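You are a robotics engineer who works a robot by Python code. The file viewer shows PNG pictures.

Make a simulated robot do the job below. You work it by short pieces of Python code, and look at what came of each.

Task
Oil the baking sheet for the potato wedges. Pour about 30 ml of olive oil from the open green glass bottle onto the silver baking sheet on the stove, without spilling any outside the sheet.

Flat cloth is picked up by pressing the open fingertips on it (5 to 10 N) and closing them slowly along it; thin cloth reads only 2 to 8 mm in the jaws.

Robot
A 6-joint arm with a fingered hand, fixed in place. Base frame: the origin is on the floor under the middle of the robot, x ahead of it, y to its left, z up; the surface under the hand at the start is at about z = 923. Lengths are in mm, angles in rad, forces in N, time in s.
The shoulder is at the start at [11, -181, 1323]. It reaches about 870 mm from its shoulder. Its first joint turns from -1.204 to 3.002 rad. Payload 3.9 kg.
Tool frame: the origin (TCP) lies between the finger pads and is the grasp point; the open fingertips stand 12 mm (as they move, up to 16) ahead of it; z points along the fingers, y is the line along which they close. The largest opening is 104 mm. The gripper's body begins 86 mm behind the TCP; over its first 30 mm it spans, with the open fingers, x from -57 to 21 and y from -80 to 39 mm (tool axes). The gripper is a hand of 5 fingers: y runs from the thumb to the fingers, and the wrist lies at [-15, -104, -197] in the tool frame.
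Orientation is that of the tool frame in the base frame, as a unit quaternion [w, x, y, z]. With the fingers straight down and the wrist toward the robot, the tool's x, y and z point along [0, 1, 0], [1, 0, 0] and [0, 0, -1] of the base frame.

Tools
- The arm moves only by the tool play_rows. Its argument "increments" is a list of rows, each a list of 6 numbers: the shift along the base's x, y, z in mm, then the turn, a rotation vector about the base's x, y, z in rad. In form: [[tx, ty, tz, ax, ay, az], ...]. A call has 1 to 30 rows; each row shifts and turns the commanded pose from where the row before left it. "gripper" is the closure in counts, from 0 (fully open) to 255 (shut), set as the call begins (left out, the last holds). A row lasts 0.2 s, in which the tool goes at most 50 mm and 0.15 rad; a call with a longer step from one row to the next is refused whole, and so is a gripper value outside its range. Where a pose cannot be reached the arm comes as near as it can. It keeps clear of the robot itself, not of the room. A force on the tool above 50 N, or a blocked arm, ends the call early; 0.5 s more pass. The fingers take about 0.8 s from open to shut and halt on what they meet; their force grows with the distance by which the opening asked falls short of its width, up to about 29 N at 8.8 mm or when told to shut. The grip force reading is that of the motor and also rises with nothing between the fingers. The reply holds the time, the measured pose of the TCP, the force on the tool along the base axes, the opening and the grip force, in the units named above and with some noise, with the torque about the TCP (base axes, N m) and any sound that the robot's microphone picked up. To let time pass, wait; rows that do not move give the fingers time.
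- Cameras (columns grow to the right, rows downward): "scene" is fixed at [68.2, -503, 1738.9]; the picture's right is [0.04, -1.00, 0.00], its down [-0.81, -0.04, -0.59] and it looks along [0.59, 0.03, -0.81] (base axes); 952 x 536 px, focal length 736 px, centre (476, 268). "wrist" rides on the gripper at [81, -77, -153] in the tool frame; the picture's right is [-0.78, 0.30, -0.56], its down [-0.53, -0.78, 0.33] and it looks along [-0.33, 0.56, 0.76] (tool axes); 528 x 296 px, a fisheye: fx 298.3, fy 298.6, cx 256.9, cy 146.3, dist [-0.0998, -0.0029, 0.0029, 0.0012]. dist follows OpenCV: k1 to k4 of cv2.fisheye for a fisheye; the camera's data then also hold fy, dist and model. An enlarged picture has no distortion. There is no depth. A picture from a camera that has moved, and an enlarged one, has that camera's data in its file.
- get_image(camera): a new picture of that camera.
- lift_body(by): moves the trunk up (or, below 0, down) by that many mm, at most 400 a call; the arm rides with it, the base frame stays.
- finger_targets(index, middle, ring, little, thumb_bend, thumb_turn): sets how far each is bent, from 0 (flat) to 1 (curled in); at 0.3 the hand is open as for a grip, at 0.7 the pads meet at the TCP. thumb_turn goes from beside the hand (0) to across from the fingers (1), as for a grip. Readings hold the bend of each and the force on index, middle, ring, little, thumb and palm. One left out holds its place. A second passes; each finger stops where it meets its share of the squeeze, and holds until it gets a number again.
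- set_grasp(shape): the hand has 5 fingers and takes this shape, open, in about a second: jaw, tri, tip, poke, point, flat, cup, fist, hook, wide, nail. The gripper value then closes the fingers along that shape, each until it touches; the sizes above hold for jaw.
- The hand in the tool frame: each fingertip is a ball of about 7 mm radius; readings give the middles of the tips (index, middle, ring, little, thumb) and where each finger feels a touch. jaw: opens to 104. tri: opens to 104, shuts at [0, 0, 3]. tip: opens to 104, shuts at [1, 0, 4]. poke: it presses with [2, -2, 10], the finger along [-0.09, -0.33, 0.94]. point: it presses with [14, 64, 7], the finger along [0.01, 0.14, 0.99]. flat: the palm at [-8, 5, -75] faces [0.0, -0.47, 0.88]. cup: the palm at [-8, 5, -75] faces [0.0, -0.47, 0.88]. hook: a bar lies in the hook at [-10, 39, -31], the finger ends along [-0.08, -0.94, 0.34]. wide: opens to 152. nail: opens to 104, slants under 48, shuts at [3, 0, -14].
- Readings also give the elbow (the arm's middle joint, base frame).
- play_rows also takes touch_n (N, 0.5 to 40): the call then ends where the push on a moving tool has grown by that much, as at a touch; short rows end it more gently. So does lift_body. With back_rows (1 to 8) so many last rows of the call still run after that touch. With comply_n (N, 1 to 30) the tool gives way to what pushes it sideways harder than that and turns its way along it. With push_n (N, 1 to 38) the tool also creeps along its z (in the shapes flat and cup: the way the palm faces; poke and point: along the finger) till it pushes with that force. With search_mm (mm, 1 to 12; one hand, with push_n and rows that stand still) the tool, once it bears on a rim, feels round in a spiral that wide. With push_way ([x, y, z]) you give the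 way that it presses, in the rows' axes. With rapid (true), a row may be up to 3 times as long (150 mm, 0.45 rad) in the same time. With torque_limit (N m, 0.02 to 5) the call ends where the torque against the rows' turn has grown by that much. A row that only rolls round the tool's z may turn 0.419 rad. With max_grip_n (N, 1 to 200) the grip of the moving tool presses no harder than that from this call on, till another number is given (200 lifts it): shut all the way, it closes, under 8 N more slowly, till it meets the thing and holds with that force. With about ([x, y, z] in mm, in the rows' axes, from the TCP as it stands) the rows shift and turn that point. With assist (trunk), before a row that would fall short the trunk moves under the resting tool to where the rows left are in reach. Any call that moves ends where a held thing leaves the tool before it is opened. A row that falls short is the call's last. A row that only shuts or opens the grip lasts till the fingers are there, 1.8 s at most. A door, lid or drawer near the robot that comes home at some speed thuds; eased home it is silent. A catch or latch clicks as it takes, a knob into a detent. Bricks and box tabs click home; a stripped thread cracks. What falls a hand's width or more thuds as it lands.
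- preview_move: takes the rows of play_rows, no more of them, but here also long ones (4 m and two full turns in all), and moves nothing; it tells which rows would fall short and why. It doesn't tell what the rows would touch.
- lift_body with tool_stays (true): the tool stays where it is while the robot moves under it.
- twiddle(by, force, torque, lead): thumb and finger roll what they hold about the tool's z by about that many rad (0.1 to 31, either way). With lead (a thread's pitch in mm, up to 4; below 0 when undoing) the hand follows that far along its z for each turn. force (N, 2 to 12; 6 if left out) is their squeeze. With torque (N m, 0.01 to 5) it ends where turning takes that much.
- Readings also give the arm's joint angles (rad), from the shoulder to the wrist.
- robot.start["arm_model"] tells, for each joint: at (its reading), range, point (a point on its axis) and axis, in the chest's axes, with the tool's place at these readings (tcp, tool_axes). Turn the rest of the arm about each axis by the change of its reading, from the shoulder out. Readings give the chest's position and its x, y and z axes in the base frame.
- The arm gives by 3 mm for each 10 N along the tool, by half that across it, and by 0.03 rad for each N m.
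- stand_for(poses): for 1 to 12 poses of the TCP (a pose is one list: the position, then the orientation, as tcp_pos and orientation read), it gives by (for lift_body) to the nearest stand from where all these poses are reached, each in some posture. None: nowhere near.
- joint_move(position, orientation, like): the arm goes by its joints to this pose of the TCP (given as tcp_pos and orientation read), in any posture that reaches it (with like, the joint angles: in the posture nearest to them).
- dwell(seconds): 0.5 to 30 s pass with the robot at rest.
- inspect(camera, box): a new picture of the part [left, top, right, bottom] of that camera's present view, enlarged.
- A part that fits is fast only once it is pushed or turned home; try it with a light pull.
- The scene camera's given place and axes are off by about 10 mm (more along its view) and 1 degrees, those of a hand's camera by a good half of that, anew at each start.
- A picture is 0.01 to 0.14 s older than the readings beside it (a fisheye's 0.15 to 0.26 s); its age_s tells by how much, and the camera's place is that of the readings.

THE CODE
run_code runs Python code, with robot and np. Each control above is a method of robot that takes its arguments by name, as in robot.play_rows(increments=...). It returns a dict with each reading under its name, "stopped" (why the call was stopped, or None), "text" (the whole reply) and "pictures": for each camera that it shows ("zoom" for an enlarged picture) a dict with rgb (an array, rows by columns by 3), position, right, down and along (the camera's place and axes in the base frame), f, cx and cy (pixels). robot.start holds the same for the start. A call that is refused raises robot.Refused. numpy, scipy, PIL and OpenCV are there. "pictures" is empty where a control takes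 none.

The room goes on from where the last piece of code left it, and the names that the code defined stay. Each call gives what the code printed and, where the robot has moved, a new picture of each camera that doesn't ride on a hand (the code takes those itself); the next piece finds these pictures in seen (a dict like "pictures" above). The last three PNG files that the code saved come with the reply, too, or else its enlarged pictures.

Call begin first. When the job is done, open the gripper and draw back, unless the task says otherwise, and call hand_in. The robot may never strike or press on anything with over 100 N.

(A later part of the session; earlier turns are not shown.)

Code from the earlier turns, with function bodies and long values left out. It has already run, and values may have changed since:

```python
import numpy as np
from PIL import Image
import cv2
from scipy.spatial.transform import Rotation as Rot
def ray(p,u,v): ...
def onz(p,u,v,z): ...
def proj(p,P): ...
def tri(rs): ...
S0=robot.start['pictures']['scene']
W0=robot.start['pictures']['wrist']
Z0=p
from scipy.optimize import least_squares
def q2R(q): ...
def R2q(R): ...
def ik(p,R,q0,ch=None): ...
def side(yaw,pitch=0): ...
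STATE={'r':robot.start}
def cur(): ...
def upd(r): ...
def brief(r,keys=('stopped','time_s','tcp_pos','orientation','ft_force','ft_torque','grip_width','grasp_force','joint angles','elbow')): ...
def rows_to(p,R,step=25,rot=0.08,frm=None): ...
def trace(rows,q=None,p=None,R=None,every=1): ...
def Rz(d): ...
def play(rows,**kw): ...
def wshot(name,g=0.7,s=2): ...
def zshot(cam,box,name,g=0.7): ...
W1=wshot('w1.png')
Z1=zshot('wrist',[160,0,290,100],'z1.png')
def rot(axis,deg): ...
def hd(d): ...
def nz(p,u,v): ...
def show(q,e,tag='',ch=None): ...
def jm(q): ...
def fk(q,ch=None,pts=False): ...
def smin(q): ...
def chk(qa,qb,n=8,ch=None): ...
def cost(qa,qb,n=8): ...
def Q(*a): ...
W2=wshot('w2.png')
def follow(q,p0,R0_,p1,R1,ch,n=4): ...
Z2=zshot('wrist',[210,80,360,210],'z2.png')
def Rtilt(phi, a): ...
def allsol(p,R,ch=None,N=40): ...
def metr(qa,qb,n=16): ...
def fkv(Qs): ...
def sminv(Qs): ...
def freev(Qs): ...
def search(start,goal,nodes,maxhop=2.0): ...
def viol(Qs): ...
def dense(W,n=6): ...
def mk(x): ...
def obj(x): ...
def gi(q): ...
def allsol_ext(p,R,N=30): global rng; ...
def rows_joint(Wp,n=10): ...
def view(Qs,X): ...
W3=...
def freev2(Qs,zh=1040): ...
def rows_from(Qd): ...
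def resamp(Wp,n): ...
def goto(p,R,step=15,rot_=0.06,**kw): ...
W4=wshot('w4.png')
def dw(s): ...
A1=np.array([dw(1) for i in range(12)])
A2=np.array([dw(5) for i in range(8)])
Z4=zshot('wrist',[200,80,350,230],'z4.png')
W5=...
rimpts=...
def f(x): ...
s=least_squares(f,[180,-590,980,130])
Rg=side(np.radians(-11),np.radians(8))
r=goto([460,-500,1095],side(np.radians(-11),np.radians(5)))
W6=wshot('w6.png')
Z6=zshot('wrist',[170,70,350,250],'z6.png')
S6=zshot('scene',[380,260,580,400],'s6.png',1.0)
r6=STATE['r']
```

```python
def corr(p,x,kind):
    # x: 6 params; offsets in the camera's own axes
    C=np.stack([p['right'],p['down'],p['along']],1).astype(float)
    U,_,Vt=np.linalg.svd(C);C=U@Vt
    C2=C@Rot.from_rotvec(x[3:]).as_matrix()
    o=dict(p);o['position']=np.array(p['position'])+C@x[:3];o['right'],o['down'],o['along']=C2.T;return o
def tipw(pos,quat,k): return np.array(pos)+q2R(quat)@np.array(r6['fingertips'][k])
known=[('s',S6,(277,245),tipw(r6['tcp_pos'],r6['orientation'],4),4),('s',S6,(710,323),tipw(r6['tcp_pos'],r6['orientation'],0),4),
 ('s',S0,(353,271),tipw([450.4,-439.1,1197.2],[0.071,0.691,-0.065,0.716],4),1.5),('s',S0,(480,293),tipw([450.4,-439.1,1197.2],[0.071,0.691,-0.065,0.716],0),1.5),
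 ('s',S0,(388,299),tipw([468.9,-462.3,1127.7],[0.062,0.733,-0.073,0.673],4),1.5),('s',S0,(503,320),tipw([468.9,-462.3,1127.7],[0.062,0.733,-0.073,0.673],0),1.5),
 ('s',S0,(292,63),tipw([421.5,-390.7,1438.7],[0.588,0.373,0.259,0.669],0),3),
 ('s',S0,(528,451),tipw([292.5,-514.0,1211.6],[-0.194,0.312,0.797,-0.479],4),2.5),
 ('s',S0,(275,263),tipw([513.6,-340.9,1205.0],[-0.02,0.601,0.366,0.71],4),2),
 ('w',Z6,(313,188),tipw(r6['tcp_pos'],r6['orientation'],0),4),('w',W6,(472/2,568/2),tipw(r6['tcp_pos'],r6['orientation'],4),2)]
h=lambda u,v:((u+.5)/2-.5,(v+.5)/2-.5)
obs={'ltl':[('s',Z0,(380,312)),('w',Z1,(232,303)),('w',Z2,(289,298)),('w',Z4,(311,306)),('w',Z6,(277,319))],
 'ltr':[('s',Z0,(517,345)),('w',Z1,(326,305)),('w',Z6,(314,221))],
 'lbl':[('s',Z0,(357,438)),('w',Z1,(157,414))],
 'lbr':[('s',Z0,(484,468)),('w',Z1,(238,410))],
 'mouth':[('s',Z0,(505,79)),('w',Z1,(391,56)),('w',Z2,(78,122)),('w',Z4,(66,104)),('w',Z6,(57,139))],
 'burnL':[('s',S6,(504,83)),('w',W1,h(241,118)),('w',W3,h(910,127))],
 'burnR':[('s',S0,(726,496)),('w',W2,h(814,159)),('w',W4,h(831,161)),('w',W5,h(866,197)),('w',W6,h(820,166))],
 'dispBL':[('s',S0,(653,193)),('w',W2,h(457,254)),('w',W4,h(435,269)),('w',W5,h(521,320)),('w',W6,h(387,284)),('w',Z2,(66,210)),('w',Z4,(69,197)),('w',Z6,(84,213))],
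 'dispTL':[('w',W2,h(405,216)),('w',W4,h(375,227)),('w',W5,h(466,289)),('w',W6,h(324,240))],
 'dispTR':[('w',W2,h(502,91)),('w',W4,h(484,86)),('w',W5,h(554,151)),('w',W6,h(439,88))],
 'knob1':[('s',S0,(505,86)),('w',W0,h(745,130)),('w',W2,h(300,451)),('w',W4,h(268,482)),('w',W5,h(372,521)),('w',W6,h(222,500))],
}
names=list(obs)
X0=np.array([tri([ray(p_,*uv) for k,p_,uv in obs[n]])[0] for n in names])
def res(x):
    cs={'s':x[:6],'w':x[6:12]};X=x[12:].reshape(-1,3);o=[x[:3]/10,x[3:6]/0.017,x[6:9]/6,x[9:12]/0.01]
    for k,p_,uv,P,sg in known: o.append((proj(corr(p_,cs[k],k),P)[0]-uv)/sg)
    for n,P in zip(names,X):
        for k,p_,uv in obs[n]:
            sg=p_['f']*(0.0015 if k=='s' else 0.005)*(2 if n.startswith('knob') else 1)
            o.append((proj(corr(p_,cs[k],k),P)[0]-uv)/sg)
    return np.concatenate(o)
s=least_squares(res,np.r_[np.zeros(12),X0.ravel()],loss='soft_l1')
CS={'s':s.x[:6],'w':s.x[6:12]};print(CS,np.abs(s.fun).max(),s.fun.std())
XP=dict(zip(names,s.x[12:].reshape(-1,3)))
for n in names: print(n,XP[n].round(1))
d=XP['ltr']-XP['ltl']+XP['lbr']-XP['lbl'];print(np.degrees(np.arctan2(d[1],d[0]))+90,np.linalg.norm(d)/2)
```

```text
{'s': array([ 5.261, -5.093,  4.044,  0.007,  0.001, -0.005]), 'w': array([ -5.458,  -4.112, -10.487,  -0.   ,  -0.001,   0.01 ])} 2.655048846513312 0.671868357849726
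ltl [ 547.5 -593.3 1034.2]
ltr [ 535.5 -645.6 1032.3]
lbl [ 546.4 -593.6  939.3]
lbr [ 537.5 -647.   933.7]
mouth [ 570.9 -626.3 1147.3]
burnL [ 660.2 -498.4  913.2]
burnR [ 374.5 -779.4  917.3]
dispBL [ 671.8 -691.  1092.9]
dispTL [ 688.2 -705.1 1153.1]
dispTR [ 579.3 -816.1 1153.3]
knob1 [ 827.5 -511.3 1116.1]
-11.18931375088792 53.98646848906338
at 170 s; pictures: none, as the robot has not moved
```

```python
Bc=np.array([568,-625.,0])
Rg=side(np.radians(-11),np.radians(7))
pre=Bc-85*hd(-11)+[0,0,1040]
q,e=ik(pre,Rg,cur()[2]);show(q,e)
q,e=ik(Bc+[0,0,1025],Rg,q);show(q,e)
q,e=ik(Bc+[0,0,1075],Rg,q);show(q,e)
r=goto(pre+[-5,0,30],Rg);r=goto(pre,Rg,step=8);r=upd(robot.dwell(seconds=0.5));brief(r);r7=r
Z7=zshot('wrist',[100,90,300,290],'z7.png')
S7=zshot('scene',[480,200,680,430],'s7.png',0.7)
W7=wshot('w7.png')
```

```text
[-0.126  0.967  1.618  2.578  0.876 -0.026] 0.0 elb [  16. -459. 1157.] j5 [ 112. -479. 1131.] wr [ 311. -469. 1049.] j7 [ 347. -509. 1044.]
 [ 0.254  0.737  1.233  2.446  0.623 -0.21 ] 0.0 elb [ 101. -408. 1118.] j5 [ 191. -449. 1095.] wr [ 394. -485. 1034.] j7 [ 430. -526. 1029.]
 [ 0.23   0.834  1.362  2.634  0.71  -0.324] 0.0 elb [  90. -431. 1138.] j5 [ 184. -468. 1126.] wr [ 394. -485. 1084.] j7 [ 430. -526. 1079.]
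{'stopped': None, 'time_s': 174.7, 'tcp_pos': [482.2, -610.0, 1041.0], 'orientation': [0.062, 0.746, -0.074, 0.659], 'ft_force': [0.7, 0.8, -0.1], 'ft_torque': [-0.02, 0.0, -0.04], 'grip_width': 103.7, 'grasp_force': 0.0, 'joint angles': [-0.136, 0.988, 0.0, 1.627, 2.597, 0.885, -0.017], 'elbow': [16.7, -457.4, 1161.4]}
at 175 s; pictures: scene, z7.png, s7.png, w7.png
```

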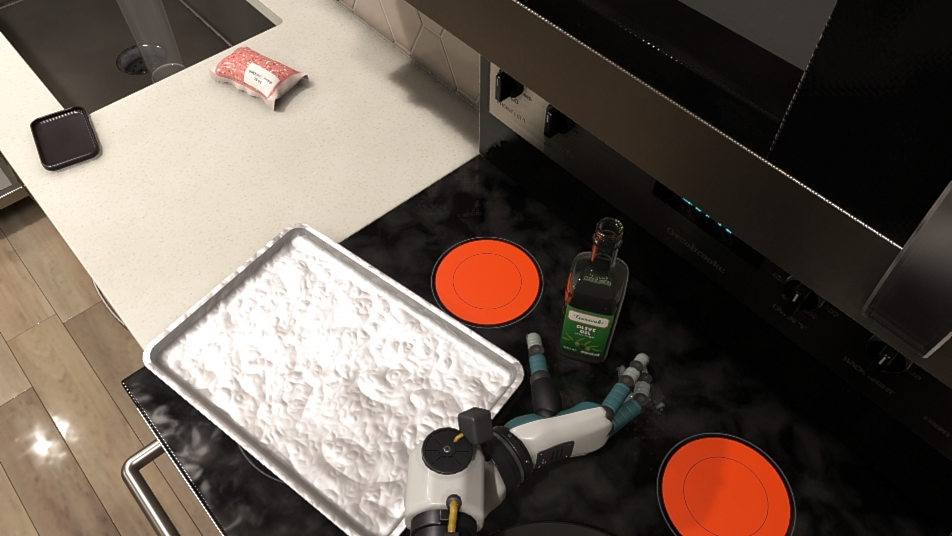

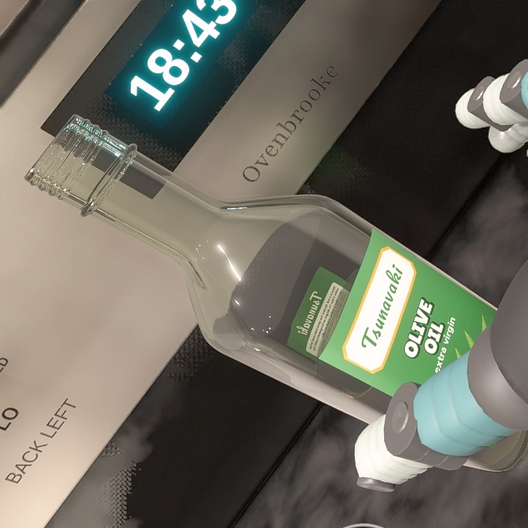

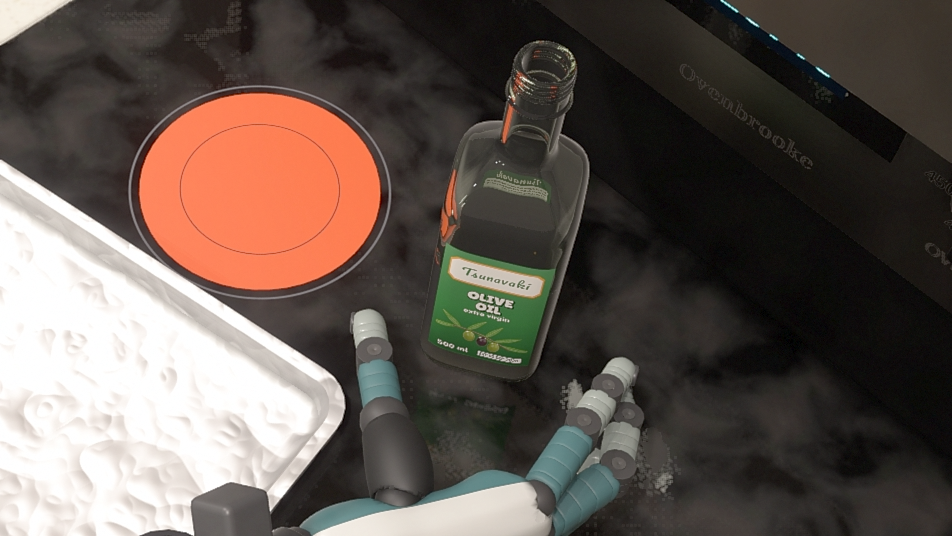

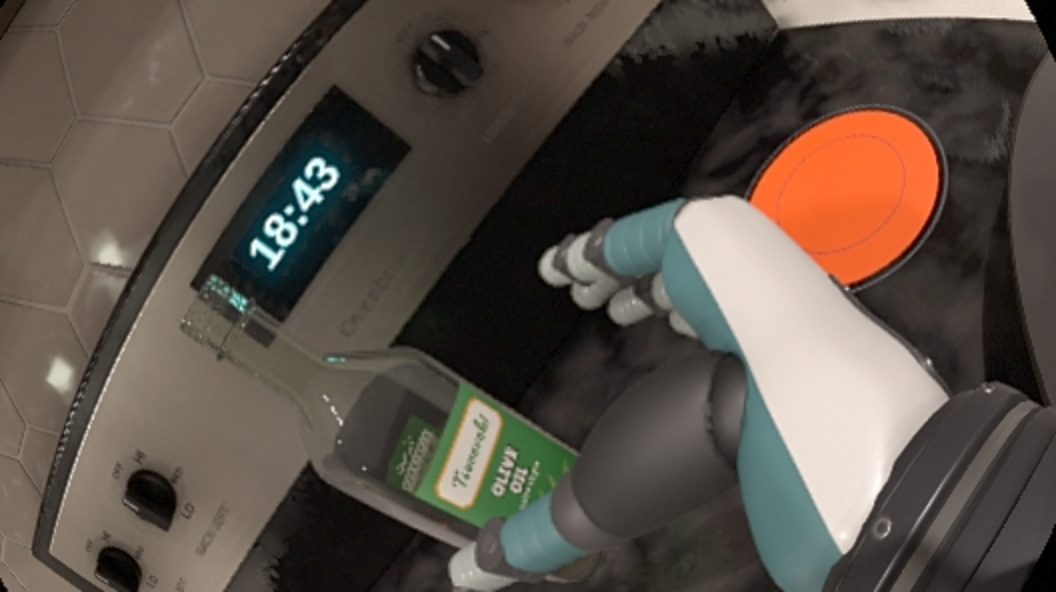

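```python
known+=[('s',S7,(369,324),tipw(r7['tcp_pos'],r7['orientation'],4),3),('s',S7,(620,372),tipw(r7['tcp_pos'],r7['orientation'],0),3),('w',Z7,(375,462),tipw(r7['tcp_pos'],r7['orientation'],4),5),('w',Z7,(474,110),tipw(r7['tcp_pos'],r7['orientation'],0),4)]
obs['ltl'].append(('w',Z7,(320,358)));obs['ltr'].append(('w',Z7,(372,229)));obs['mouth'].append(('w',Z7,(51,147)))
obs['dispTL'].append(('w',Z7,(42,128)));obs['dispTR'].append(('w',W7,h(335,85)));obs['burnR'].append(('w',W7,h(843,190)))
s=least_squares(res,s.x,loss='soft_l1')
CS={'s':s.x[:6],'w':s.x[6:12]};print(CS,np.abs(s.fun).max(),s.fun.std())
XP=dict(zip(names,s.x[12:].reshape(-1,3)))
for n in names: print(n,XP[n].round(1))
d=XP['ltr']-XP['ltl']+XP['lbr']-XP['lbl'];print(np.degrees(np.arctan2(d[1],d[0]))+90,np.linalg.norm(d)/2)
cs=lambda p:corr(p,CS['s'],'s');cw=lambda p:corr(p,CS['w'],'w')
def ring(hw,rc,n=8):
    o=[]
    for k,(sx,sy) in enumerate([(1,1),(-1,1),(-1,-1),(1,-1)]):
        for a in np.linspace(k*np.pi/2,(k+1)*np.pi/2,n): o.append([sx*(hw-rc)+rc*np.cos(a),sy*(hw-rc)+rc*np.sin(a)])
    return np.array(o)
def overlay(p,pc_,rings,name,sc=2,g=0.6,T=None):
    im=cv2.resize((255*(p['rgb']/255.)**g).astype(np.uint8),None,fx=sc,fy=sc,interpolation=cv2.INTER_CUBIC)
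    for hw,rc,z,col in rings:
        P=np.c_[ring(hw,rc),np.full(32,z)]
        P=P@T[1].T+T[0]
        uv=(proj(pc_,P)+0.5)*sc-0.5
        cv2.polylines(im,[(uv*16).astype(np.int32)],True,col,1,cv2.LINE_AA,4)
    Image.fromarray(im).save(name)
TB=(XP['mouth'].copy(),Rz(-11))
rings=[(14,14,0,(255,0,0)),(13,13,-35,(255,0,0)),(13,13,-58,(255,0,0)),(32,10,-82,(255,0,0)),(32,10,-226,(255,0,0)),(29,8,-105,(0,255,255))]
overlay(Z7,cw(Z7),rings,'o1.png',T=TB);overlay(Z1,cw(Z1),rings,'o2.png',T=TB);overlay(Z0,cs(Z0),rings,'o3.png',sc=1,T=TB)
```

```text
{'s': array([ 6.479, -6.309,  7.814,  0.005, -0.002, -0.008]), 'w': array([-3.452, -4.132, -7.761,  0.001, -0.006,  0.01 ])} 2.8108698126170806 0.7856575903654545
ltl [ 545.4 -591.2 1037.5]
ltr [ 533.6 -642.9 1036.6]
lbl [ 545.7 -592.   941.2]
lbr [ 537.2 -645.2  935.3]
mouth [ 569.2 -624.  1148.6]
burnL [ 657.5 -497.2  915.8]
burnR [ 375.4 -777.2  920.6]
dispBL [ 669.3 -688.4 1094.4]
dispTL [ 667.  -684.9 1157.7]
dispTR [ 567.6 -793.7 1157.2]
knob1 [ 823.  -509.8 1117.5]
-10.955941115794573 53.495062654006574
at 175 s; pictures: o1.png, o2.png, o3.png
```

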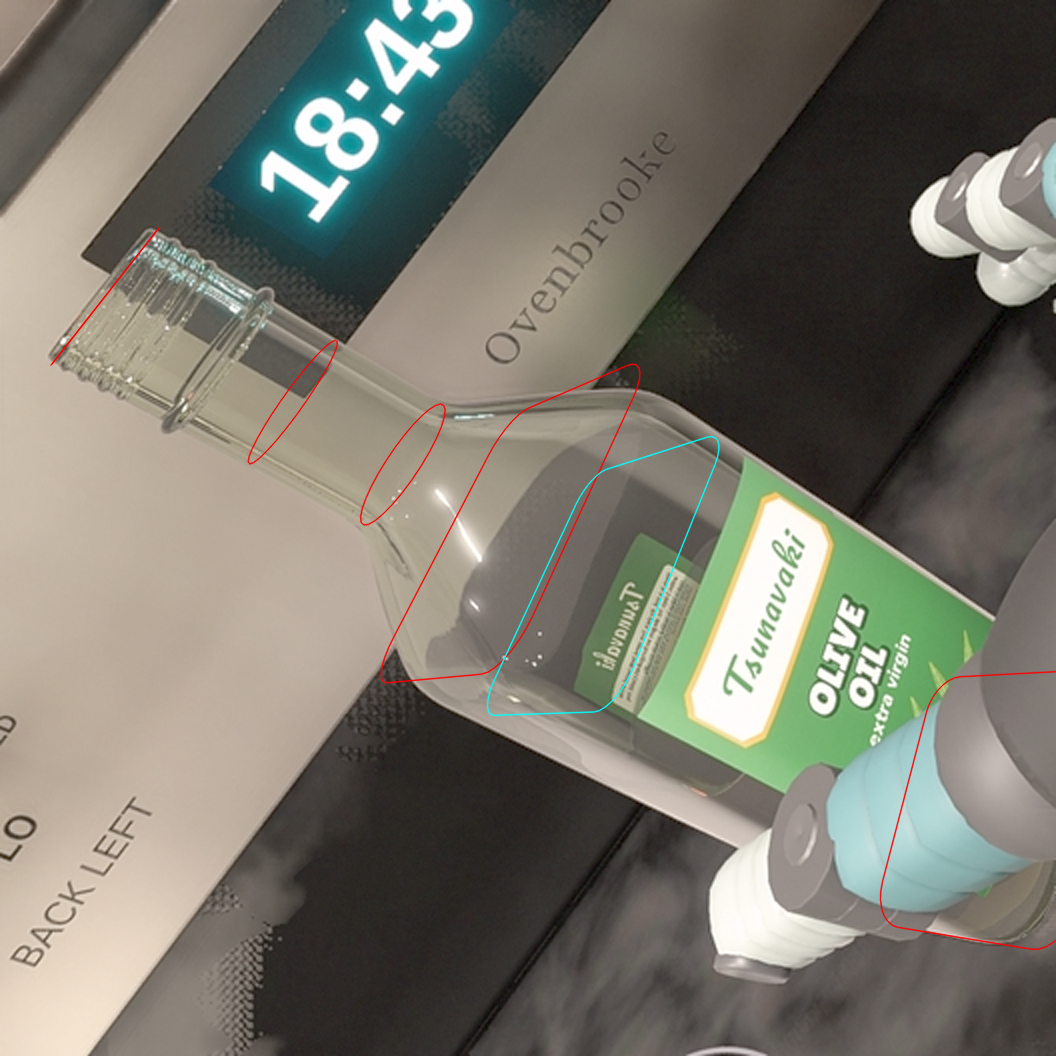

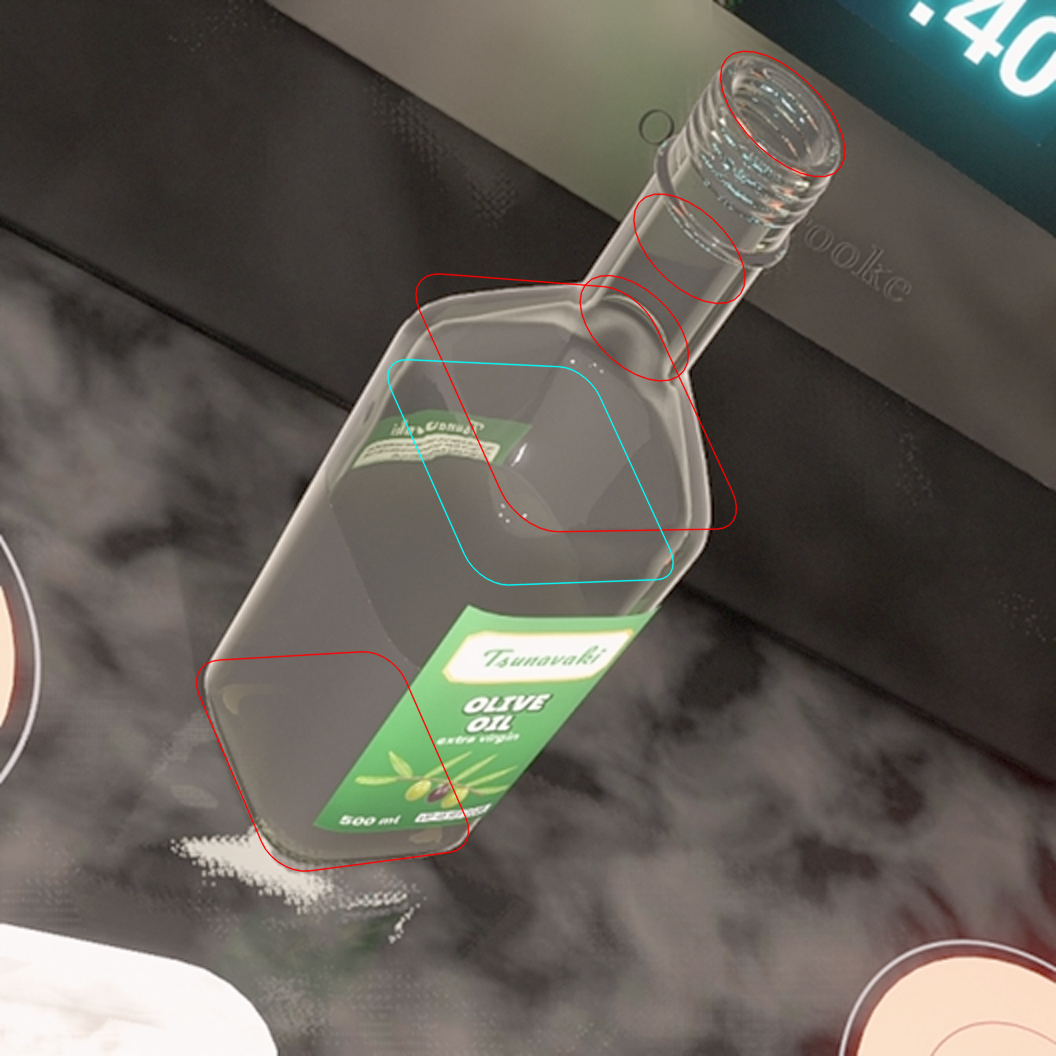

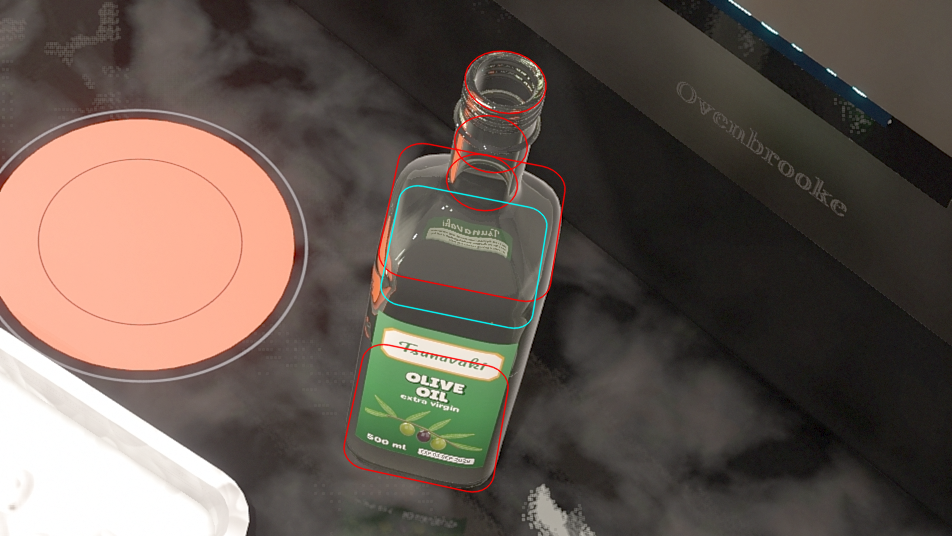

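```python
Bc=np.array([569,-624.,0]);G=Bc+[0,0,1020]
r=goto(G-60*hd(-11),Rg,step=8)
r=goto(G,Rg,step=5,touch_n=4);brief(r)
r=upd(robot.dwell(seconds=0.5));brief(r);print(r['finger forces']);r8=r
S8=zshot('scene',[480,200,680,430],'s8.png',0.7)
W8=wshot('w8.png')
print(proj(cs(S8),[tipw(r['tcp_pos'],r['orientation'],k) for k in (0,4)]))
```

```text
{'stopped': None, 'time_s': 179.8, 'tcp_pos': [567.9, -624.3, 1020.1], 'orientation': [0.061, 0.746, -0.068, 0.66], 'ft_force': [0.4, 0.0, -0.5], 'ft_torque': [0.0, 0.03, -0.01], 'grip_width': 103.7, 'grasp_force': 0.1, 'joint angles': [0.253, 0.737, 0.0, 1.229, 2.436, 0.613, -0.202], 'elbow': [97.7, -404.6, 1119.4]}
{'stopped': None, 'time_s': 180.3, 'tcp_pos': [568.0, -624.3, 1020.3], 'orientation': [0.061, 0.746, -0.068, 0.66], 'ft_force': [-0.3, -0.3, 0.2], 'ft_torque': [-0.02, -0.01, 0.01], 'grip_width': 103.7, 'grasp_force': 0.0, 'joint angles': [0.253, 0.737, 0.0, 1.229, 2.436, 0.613, -0.202], 'elbow': [97.7, -404.6, 1119.4]}
[0.0, 0.1, 0.0, 0.0, 0.0, 0.1]
[[626.408 237.029]
 [394.096 203.37 ]]
at 180 s; pictures: scene, s8.png, w8.png
```

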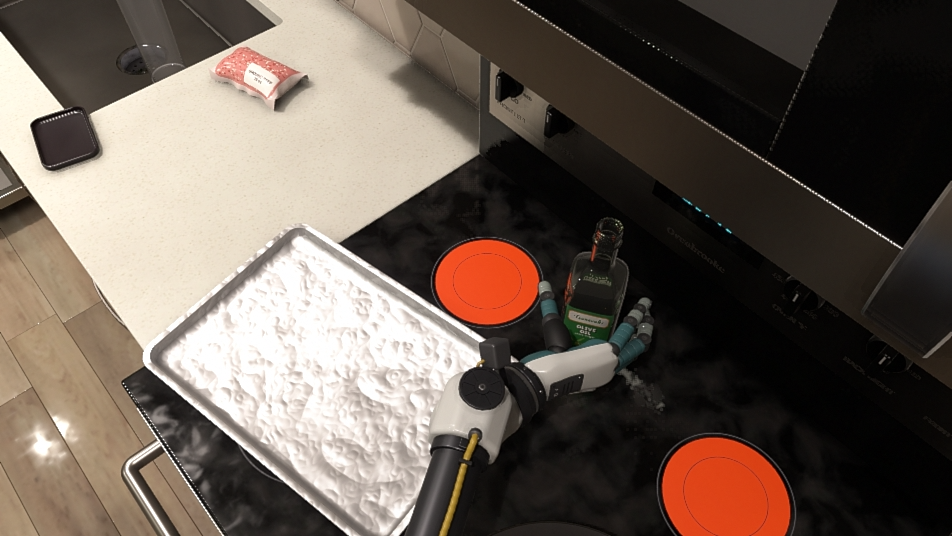

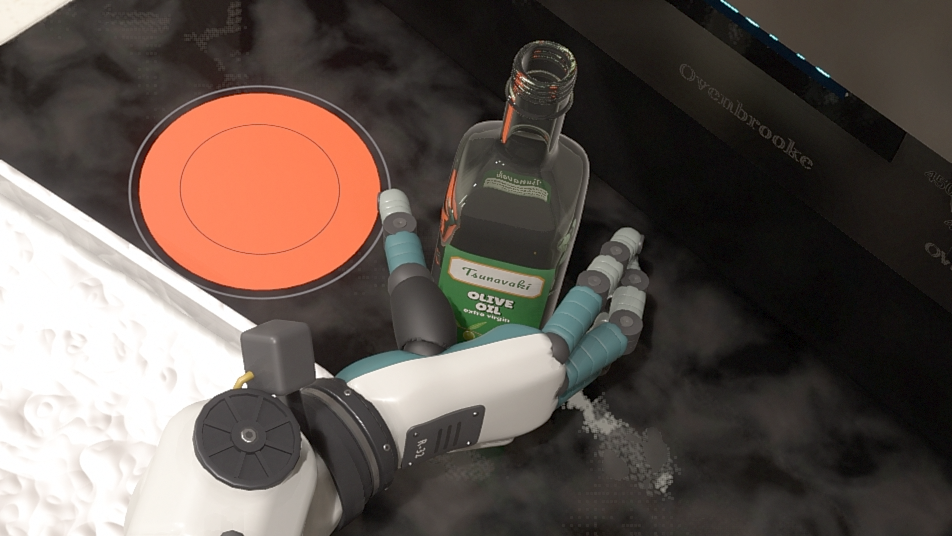

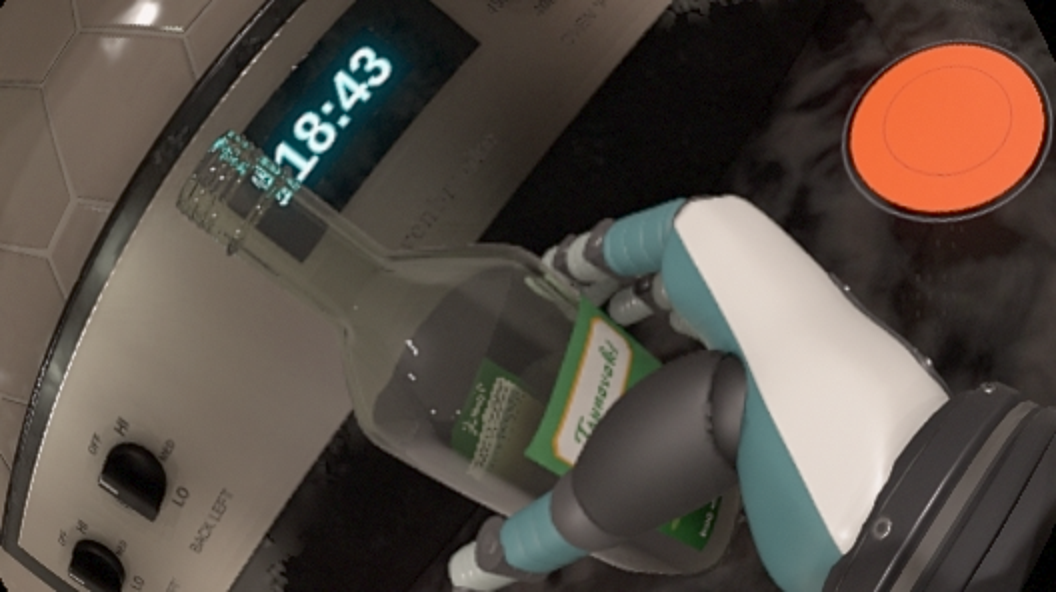

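```python
Z6_=[[0,0,0,0,0,0]]
for gcount in (50,75,90):
    r=play(Z6_*3,gripper=gcount,max_grip_n=5)
    print(gcount,r['grip_width'],r['grasp_force'],r['finger forces'],r.get('mean force'),r['fingertips'],[ (k,v) for k,v in r.items() if 'touch' in k])
    if max(r['finger forces'])>0.6: break
S9=zshot('scene',[480,200,680,430],'s9.png',0.7)
W9=wshot('w9.png')
```

```text
50 84.3 0.1 [0.1, 0.0, 0.0, 0.0, 0.0, 0.0] [0.07, 0.12, 0.32] [[5.3, 49.1, 4.5], [-11.3, 48.8, 4.2], [-27.1, 49.8, -0.4], [-42.7, 50.2, -14.8], [-0.6, -49.8, 2.2]] []
75 74.1 0.2 [0.1, 0.1, 0.1, 0.0, 0.1, 0.0] [-0.07, 0.07, 0.06] [[6.4, 42.1, 3.7], [-10.9, 44.1, 4.4], [-26.8, 43.9, -0.2], [-42.7, 44.4, -13.5], [0.8, -43.7, 2.6]] []
90 68.0 0.1 [0.1, 0.0, 0.1, 0.0, 0.0, 0.0] [0.0, 0.0, -0.13] [[6.2, 39.8, 4.0], [-11.6, 41.6, 4.1], [-26.6, 42.0, -0.2], [-41.8, 43.0, -12.9], [-0.6, -41.4, 3.2]] []
at 184 s; pictures: scene, s9.png, w9.png
```

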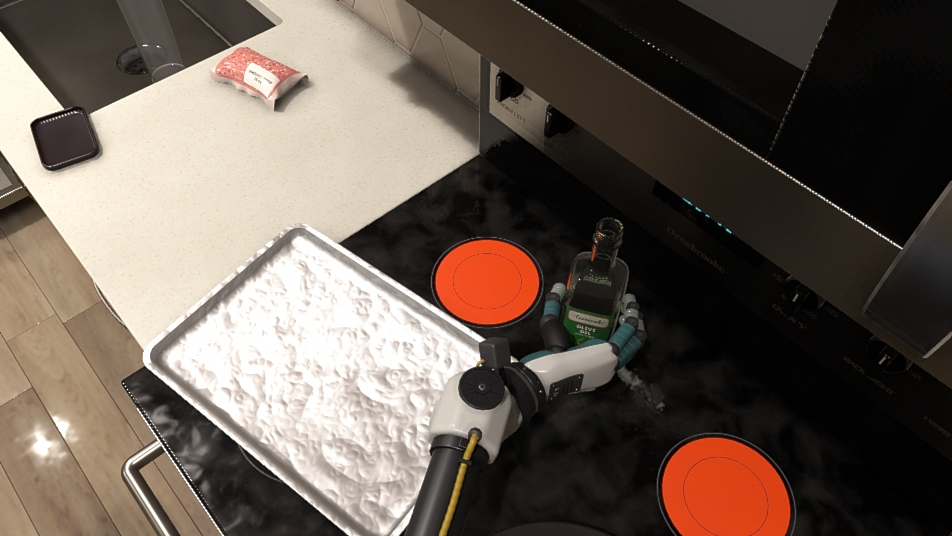

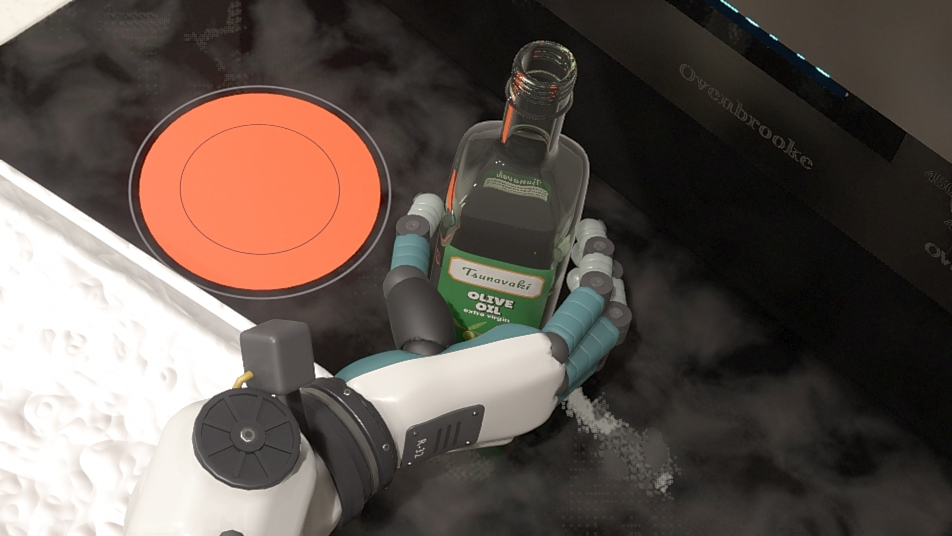

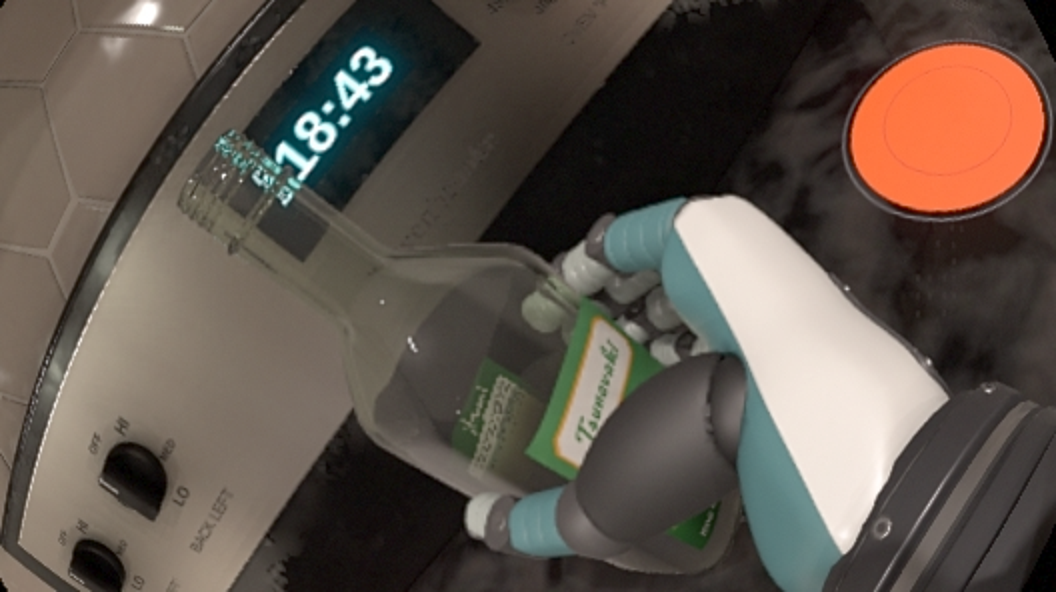

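```python
r=play(Z6_*5,gripper=255,max_grip_n=5);print(r['text'])
r=play(Z6_*4,gripper=255,max_grip_n=14);print(r['grip_width'],r['grasp_force'],r['finger forces'],r.get('mean force'))
r=play(Z6_*5,gripper=255,max_grip_n=200);print(r['text'])
S9=zshot('scene',[480,200,680,430],'s9.png',0.7)
W9=wshot('w9.png')
```

```text
time_s: 185.4
tcp_pos: [568.0, -624.5, 1020.3]
orientation: [0.061, 0.746, -0.068, 0.66]
ft_force: [-0.6, -0.7, -0.7]
mean force: [0.18, -0.54, 0.03]
ft_torque: [-0.01, 0.0, -0.03]
grip_width: 62.4
grasp_force: 5.0
shape: jaw
bend: [0.47, 0.47, 0.47, 0.49, 0.45, 0.99]
finger forces: [2.4, 1.1, 0.9, 0.0, 4.0, 0.0]
fingertips: [[6.4, 36.7, 4.1], [-10.6, 36.8, 3.7], [-26.9, 37.1, 0.1], [-42.0, 36.8, -11.9], [0.1, -40.6, 3.0]]
touch: [[6.3, 30.3, 3.8], [-10.9, 30.6, 4.2], [-26.9, 30.6, 1.5], -, [-0.5, -34.4, 3.1]]
joint angles: [0.253, 0.737, 0.0, 1.229, 2.436, 0.613, -0.202]
elbow: [97.7, -404.6, 1119.4]
joints allow a turn about the tool's z of: [0.175, -0.524]
trunk travel left (down, up): [-453.0, 4.0]
chest position: [-28.9, -6.0, 1345.7]
chest axes: [[1.0, 0.0, -0.0009], [0.0, 1.0, 0.0041], [0.0009, -0.0041, 1.0]]
60.0 14.3 [7.2, 4.0, 1.7, 0.1, 12.9, 0.0] [0.12, -0.02, 0.09]
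time_s: 187.4
tcp_pos: [568.1, -624.2, 1020.1]
orientation: [0.061, 0.746, -0.067, 0.66]
ft_force: [1.3, -0.7, -0.3]
mean force: [0.1, 0.27, -0.15]
ft_torque: [-0.06, -0.01, 0.0]
grip_width: 52.7
grasp_force: 29.3
shape: jaw
bend: [0.48, 0.47, 0.48, 0.5, 0.51, 1.0]
finger forces: [15.3, 8.8, 3.9, 0.7, 29.0, 0.0]
fingertips: [[5.4, 35.7, 4.1], [-10.6, 36.8, 3.7], [-28.1, 37.0, 0.4], [-41.9, 36.2, -12.2], [-0.7, -37.7, 3.1]]
touch: [[6.0, 32.5, 4.3], [-11.0, 32.2, 4.8], [-27.5, 32.0, -0.6], [-41.9, 31.3, -12.3], [-0.2, -32.9, 2.8]]
joint angles: [0.253, 0.737, 0.0, 1.229, 2.433, 0.613, -0.201]
elbow: [97.8, -404.4, 1118.6]
joints allow a turn about the tool's z of: [0.175, -0.524]
trunk travel left (down, up): [-453.0, 4.0]
chest position: [-28.7, -5.8, 1345.7]
chest axes: [[1.0, 0.0, -0.001], [0.0, 1.0, 0.0039], [0.001, -0.0039, 1.0]]
at 187 s; pictures: scene, s9.png, w9.png
```

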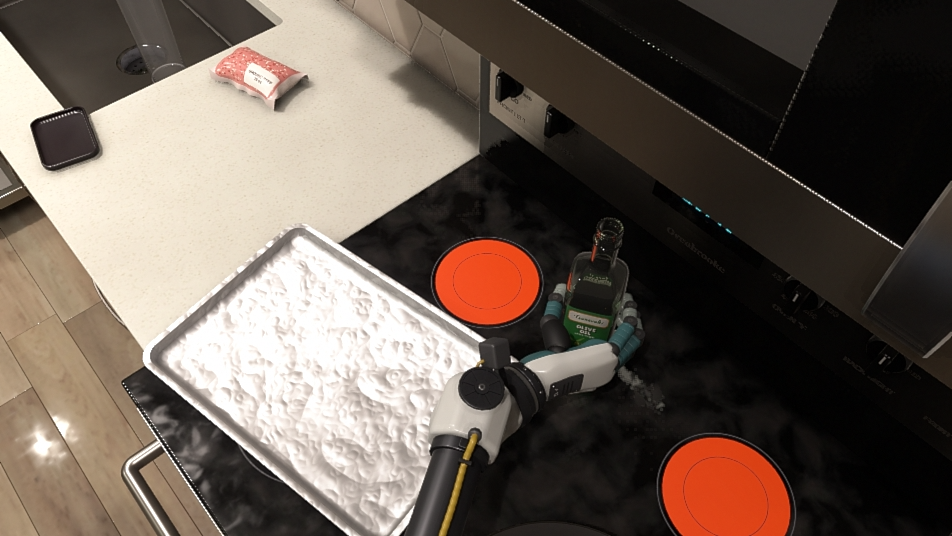

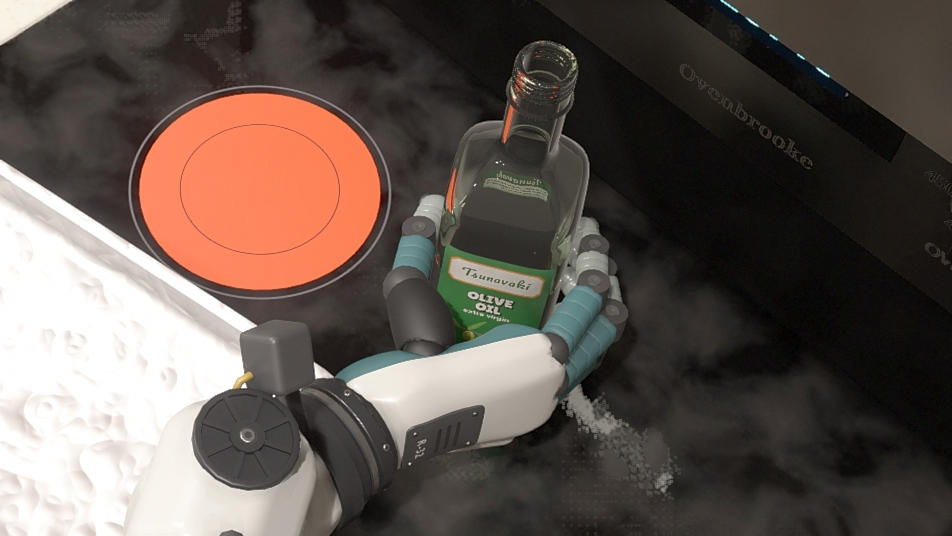

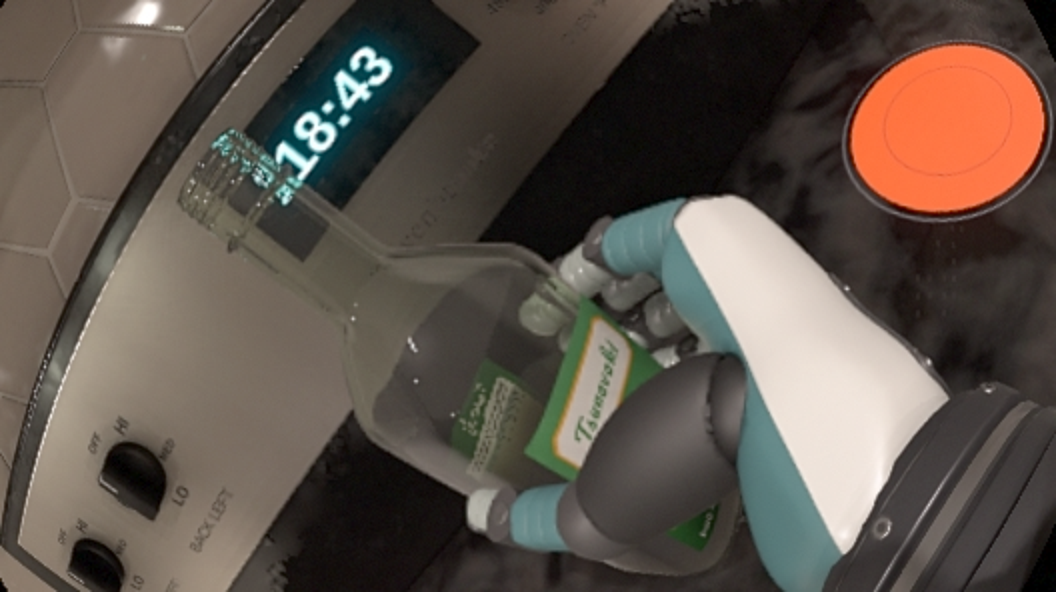

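```python
pG,RG,qG=cur()
r=play([[0,0,2,0,0,0]]*10+Z6_*5);print(r['text'])
W10=wshot('w10.png')
TQ=[];FF=[]
for i in range(10):
    FF.append(dw(0.5));TQ.append(STATE['r']['ft_torque'])
print(np.mean(FF,0),np.mean(TQ,0))
S10=zshot('scene',[480,180,680,410],'s10.png',0.7)
```

```text
time_s: 190.6
tcp_pos: [570.1, -624.7, 1040.5]
orientation: [0.061, 0.746, -0.068, 0.66]
ft_force: [0.3, 0.2, -5.2]
mean force: [-0.02, 0.01, -5.62]
ft_torque: [-0.01, -0.03, -0.01]
grip_width: 51.9
grasp_force: 28.9
shape: jaw
bend: [0.48, 0.48, 0.48, 0.5, 0.51, 1.0]
finger forces: [15.4, 8.2, 3.6, 1.2, 28.4, 0.0]
fingertips: [[5.4, 35.7, 4.1], [-11.5, 36.0, 4.1], [-28.3, 36.1, -0.2], [-42.7, 35.3, -12.2], [-0.7, -37.7, 3.1]]
touch: [[6.0, 31.9, 4.1], [-10.1, 31.5, 4.2], [-27.2, 31.0, 0.0], [-43.1, 29.9, -11.7], [-0.8, -33.1, 3.2]]
joint angles: [0.239, 0.775, 0.0, 1.288, 2.52, 0.649, -0.258]
elbow: [97.1, -412.6, 1126.2]
joints allow a turn about the tool's z of: [0.175, -1.047]
trunk travel left (down, up): [-453.0, 4.0]
chest position: [-27.7, -6.5, 1346.9]
chest axes: [[1.0, 0.0, -0.0015], [0.0, 1.0, 0.0047], [0.0015, -0.0047, 1.0]]
[ 0.031 -0.038 -5.333] [-0.011 -0.008 -0.001]
at 196 s; pictures: scene, w10.png, s10.png
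```

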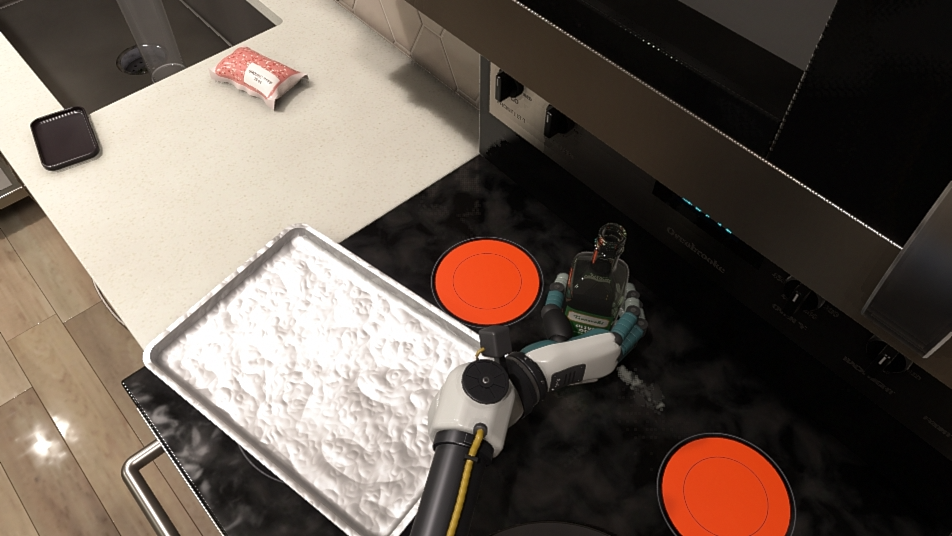

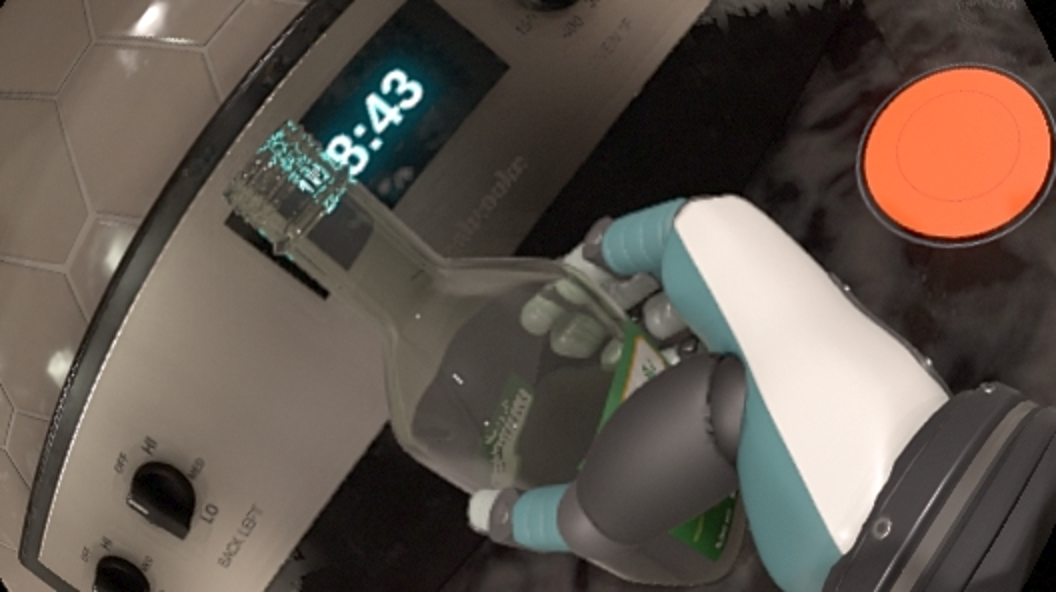

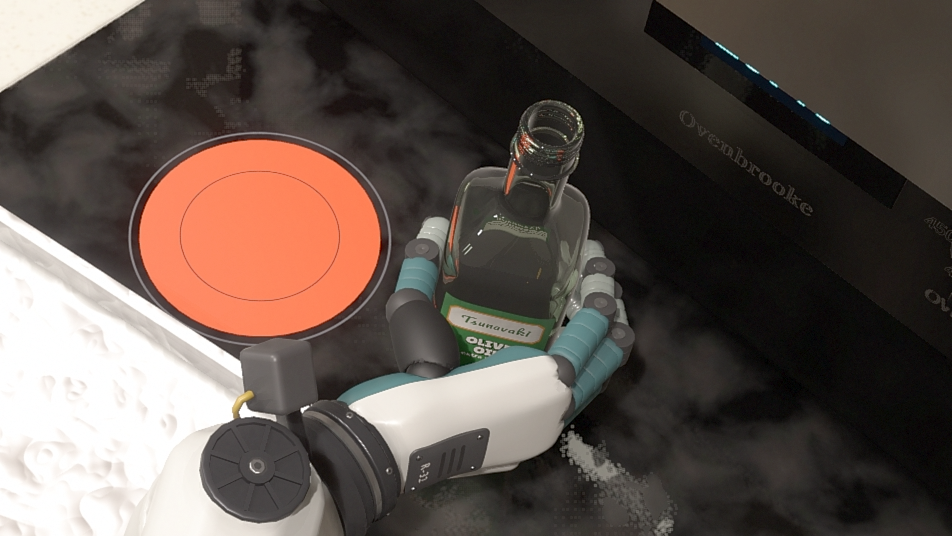

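```python
Z10=zshot('wrist',[90,40,350,296],'z10.png')
print('mouth now',tri([ray(cs(S10),553,127),ray(cw(W10),*h(257,160))]))
print('mouth before',tri([ray(cs(S9),546,65),ray(cw(W9),*h(206,167))]))
print('ltr now',tri([ray(cs(S10),553,321),ray(cw(W10),*h(627,320))]))
print('ltr before',tri([ray(cs(S9),555,269),ray(cw(W9),*h(582,298))]))
print(STATE['r']['text'])
```

```text
mouth now (array([ 554.469, -625.266, 1155.558]), [np.float64(0.31091436475425593), np.float64(0.31091436475419953)])
mouth before (array([ 569.009, -624.946, 1147.38 ]), [np.float64(0.634500678099415), np.float64(0.6345006780992786)])
ltr now (array([ 528.767, -641.294, 1041.445]), [np.float64(0.8145865401171111), np.float64(0.814586540117401)])
ltr before (array([ 534.808, -643.702, 1035.286]), [np.float64(0.1294788445410216), np.float64(0.12947884454096506)])
time_s: 195.7
tcp_pos: [570.1, -624.7, 1040.5]
orientation: [0.061, 0.746, -0.068, 0.66]
ft_force: [0.5, -1.1, -6.0]
mean force: [0.09, 0.18, -4.85]
ft_torque: [-0.03, -0.03, 0.0]
grip_width: 51.8
grasp_force: 28.7
shape: jaw
bend: [0.48, 0.48, 0.49, 0.51, 0.51, 1.0]
finger forces: [14.9, 8.5, 4.2, 1.8, 29.2, 0.1]
fingertips: [[4.2, 36.4, 4.2], [-11.5, 36.0, 4.1], [-26.7, 35.4, 0.4], [-43.3, 33.9, -12.2], [-0.1, -36.9, 2.7]]
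touch: [[5.8, 32.2, 4.5], [-10.6, 30.9, 4.2], [-26.6, 31.7, -0.1], [-42.2, 29.8, -11.8], [-0.1, -34.0, 3.5]]
joint angles: [0.239, 0.775, 0.0, 1.288, 2.52, 0.649, -0.258]
elbow: [97.1, -412.6, 1126.2]
trunk travel left (down, up): [-453.0, 4.0]
chest position: [-27.7, -6.5, 1346.9]
chest axes: [[1.0, 0.0, -0.0015], [0.0, 1.0, 0.0047], [0.0015, -0.0047, 1.0]]
at 196 s; pictures: z10.png
```

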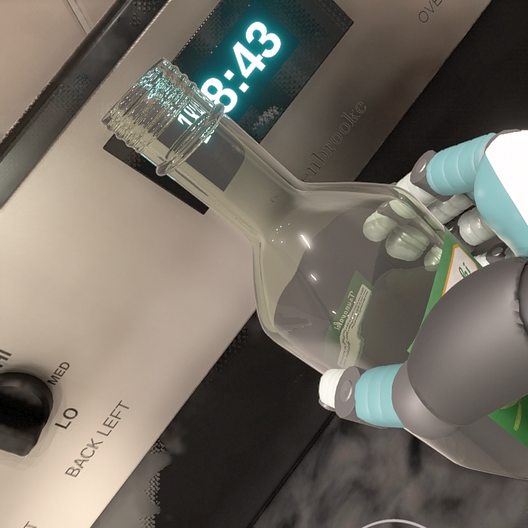

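```python
print(dw(5))
Z11=zshot('wrist',[90,40,350,296],'z11.png')
S11=zshot('scene',[480,180,680,410],'s11.png',0.7)
print(STATE['r']['finger forces'],STATE['r']['grip_width'])
```

```text
[ 0.11 -0.07 -5.4 ]
[14.9, 8.2, 4.1, 2.5, 29.3, 0.0] 51.8
at 201 s; pictures: scene, z11.png, s11.png
```

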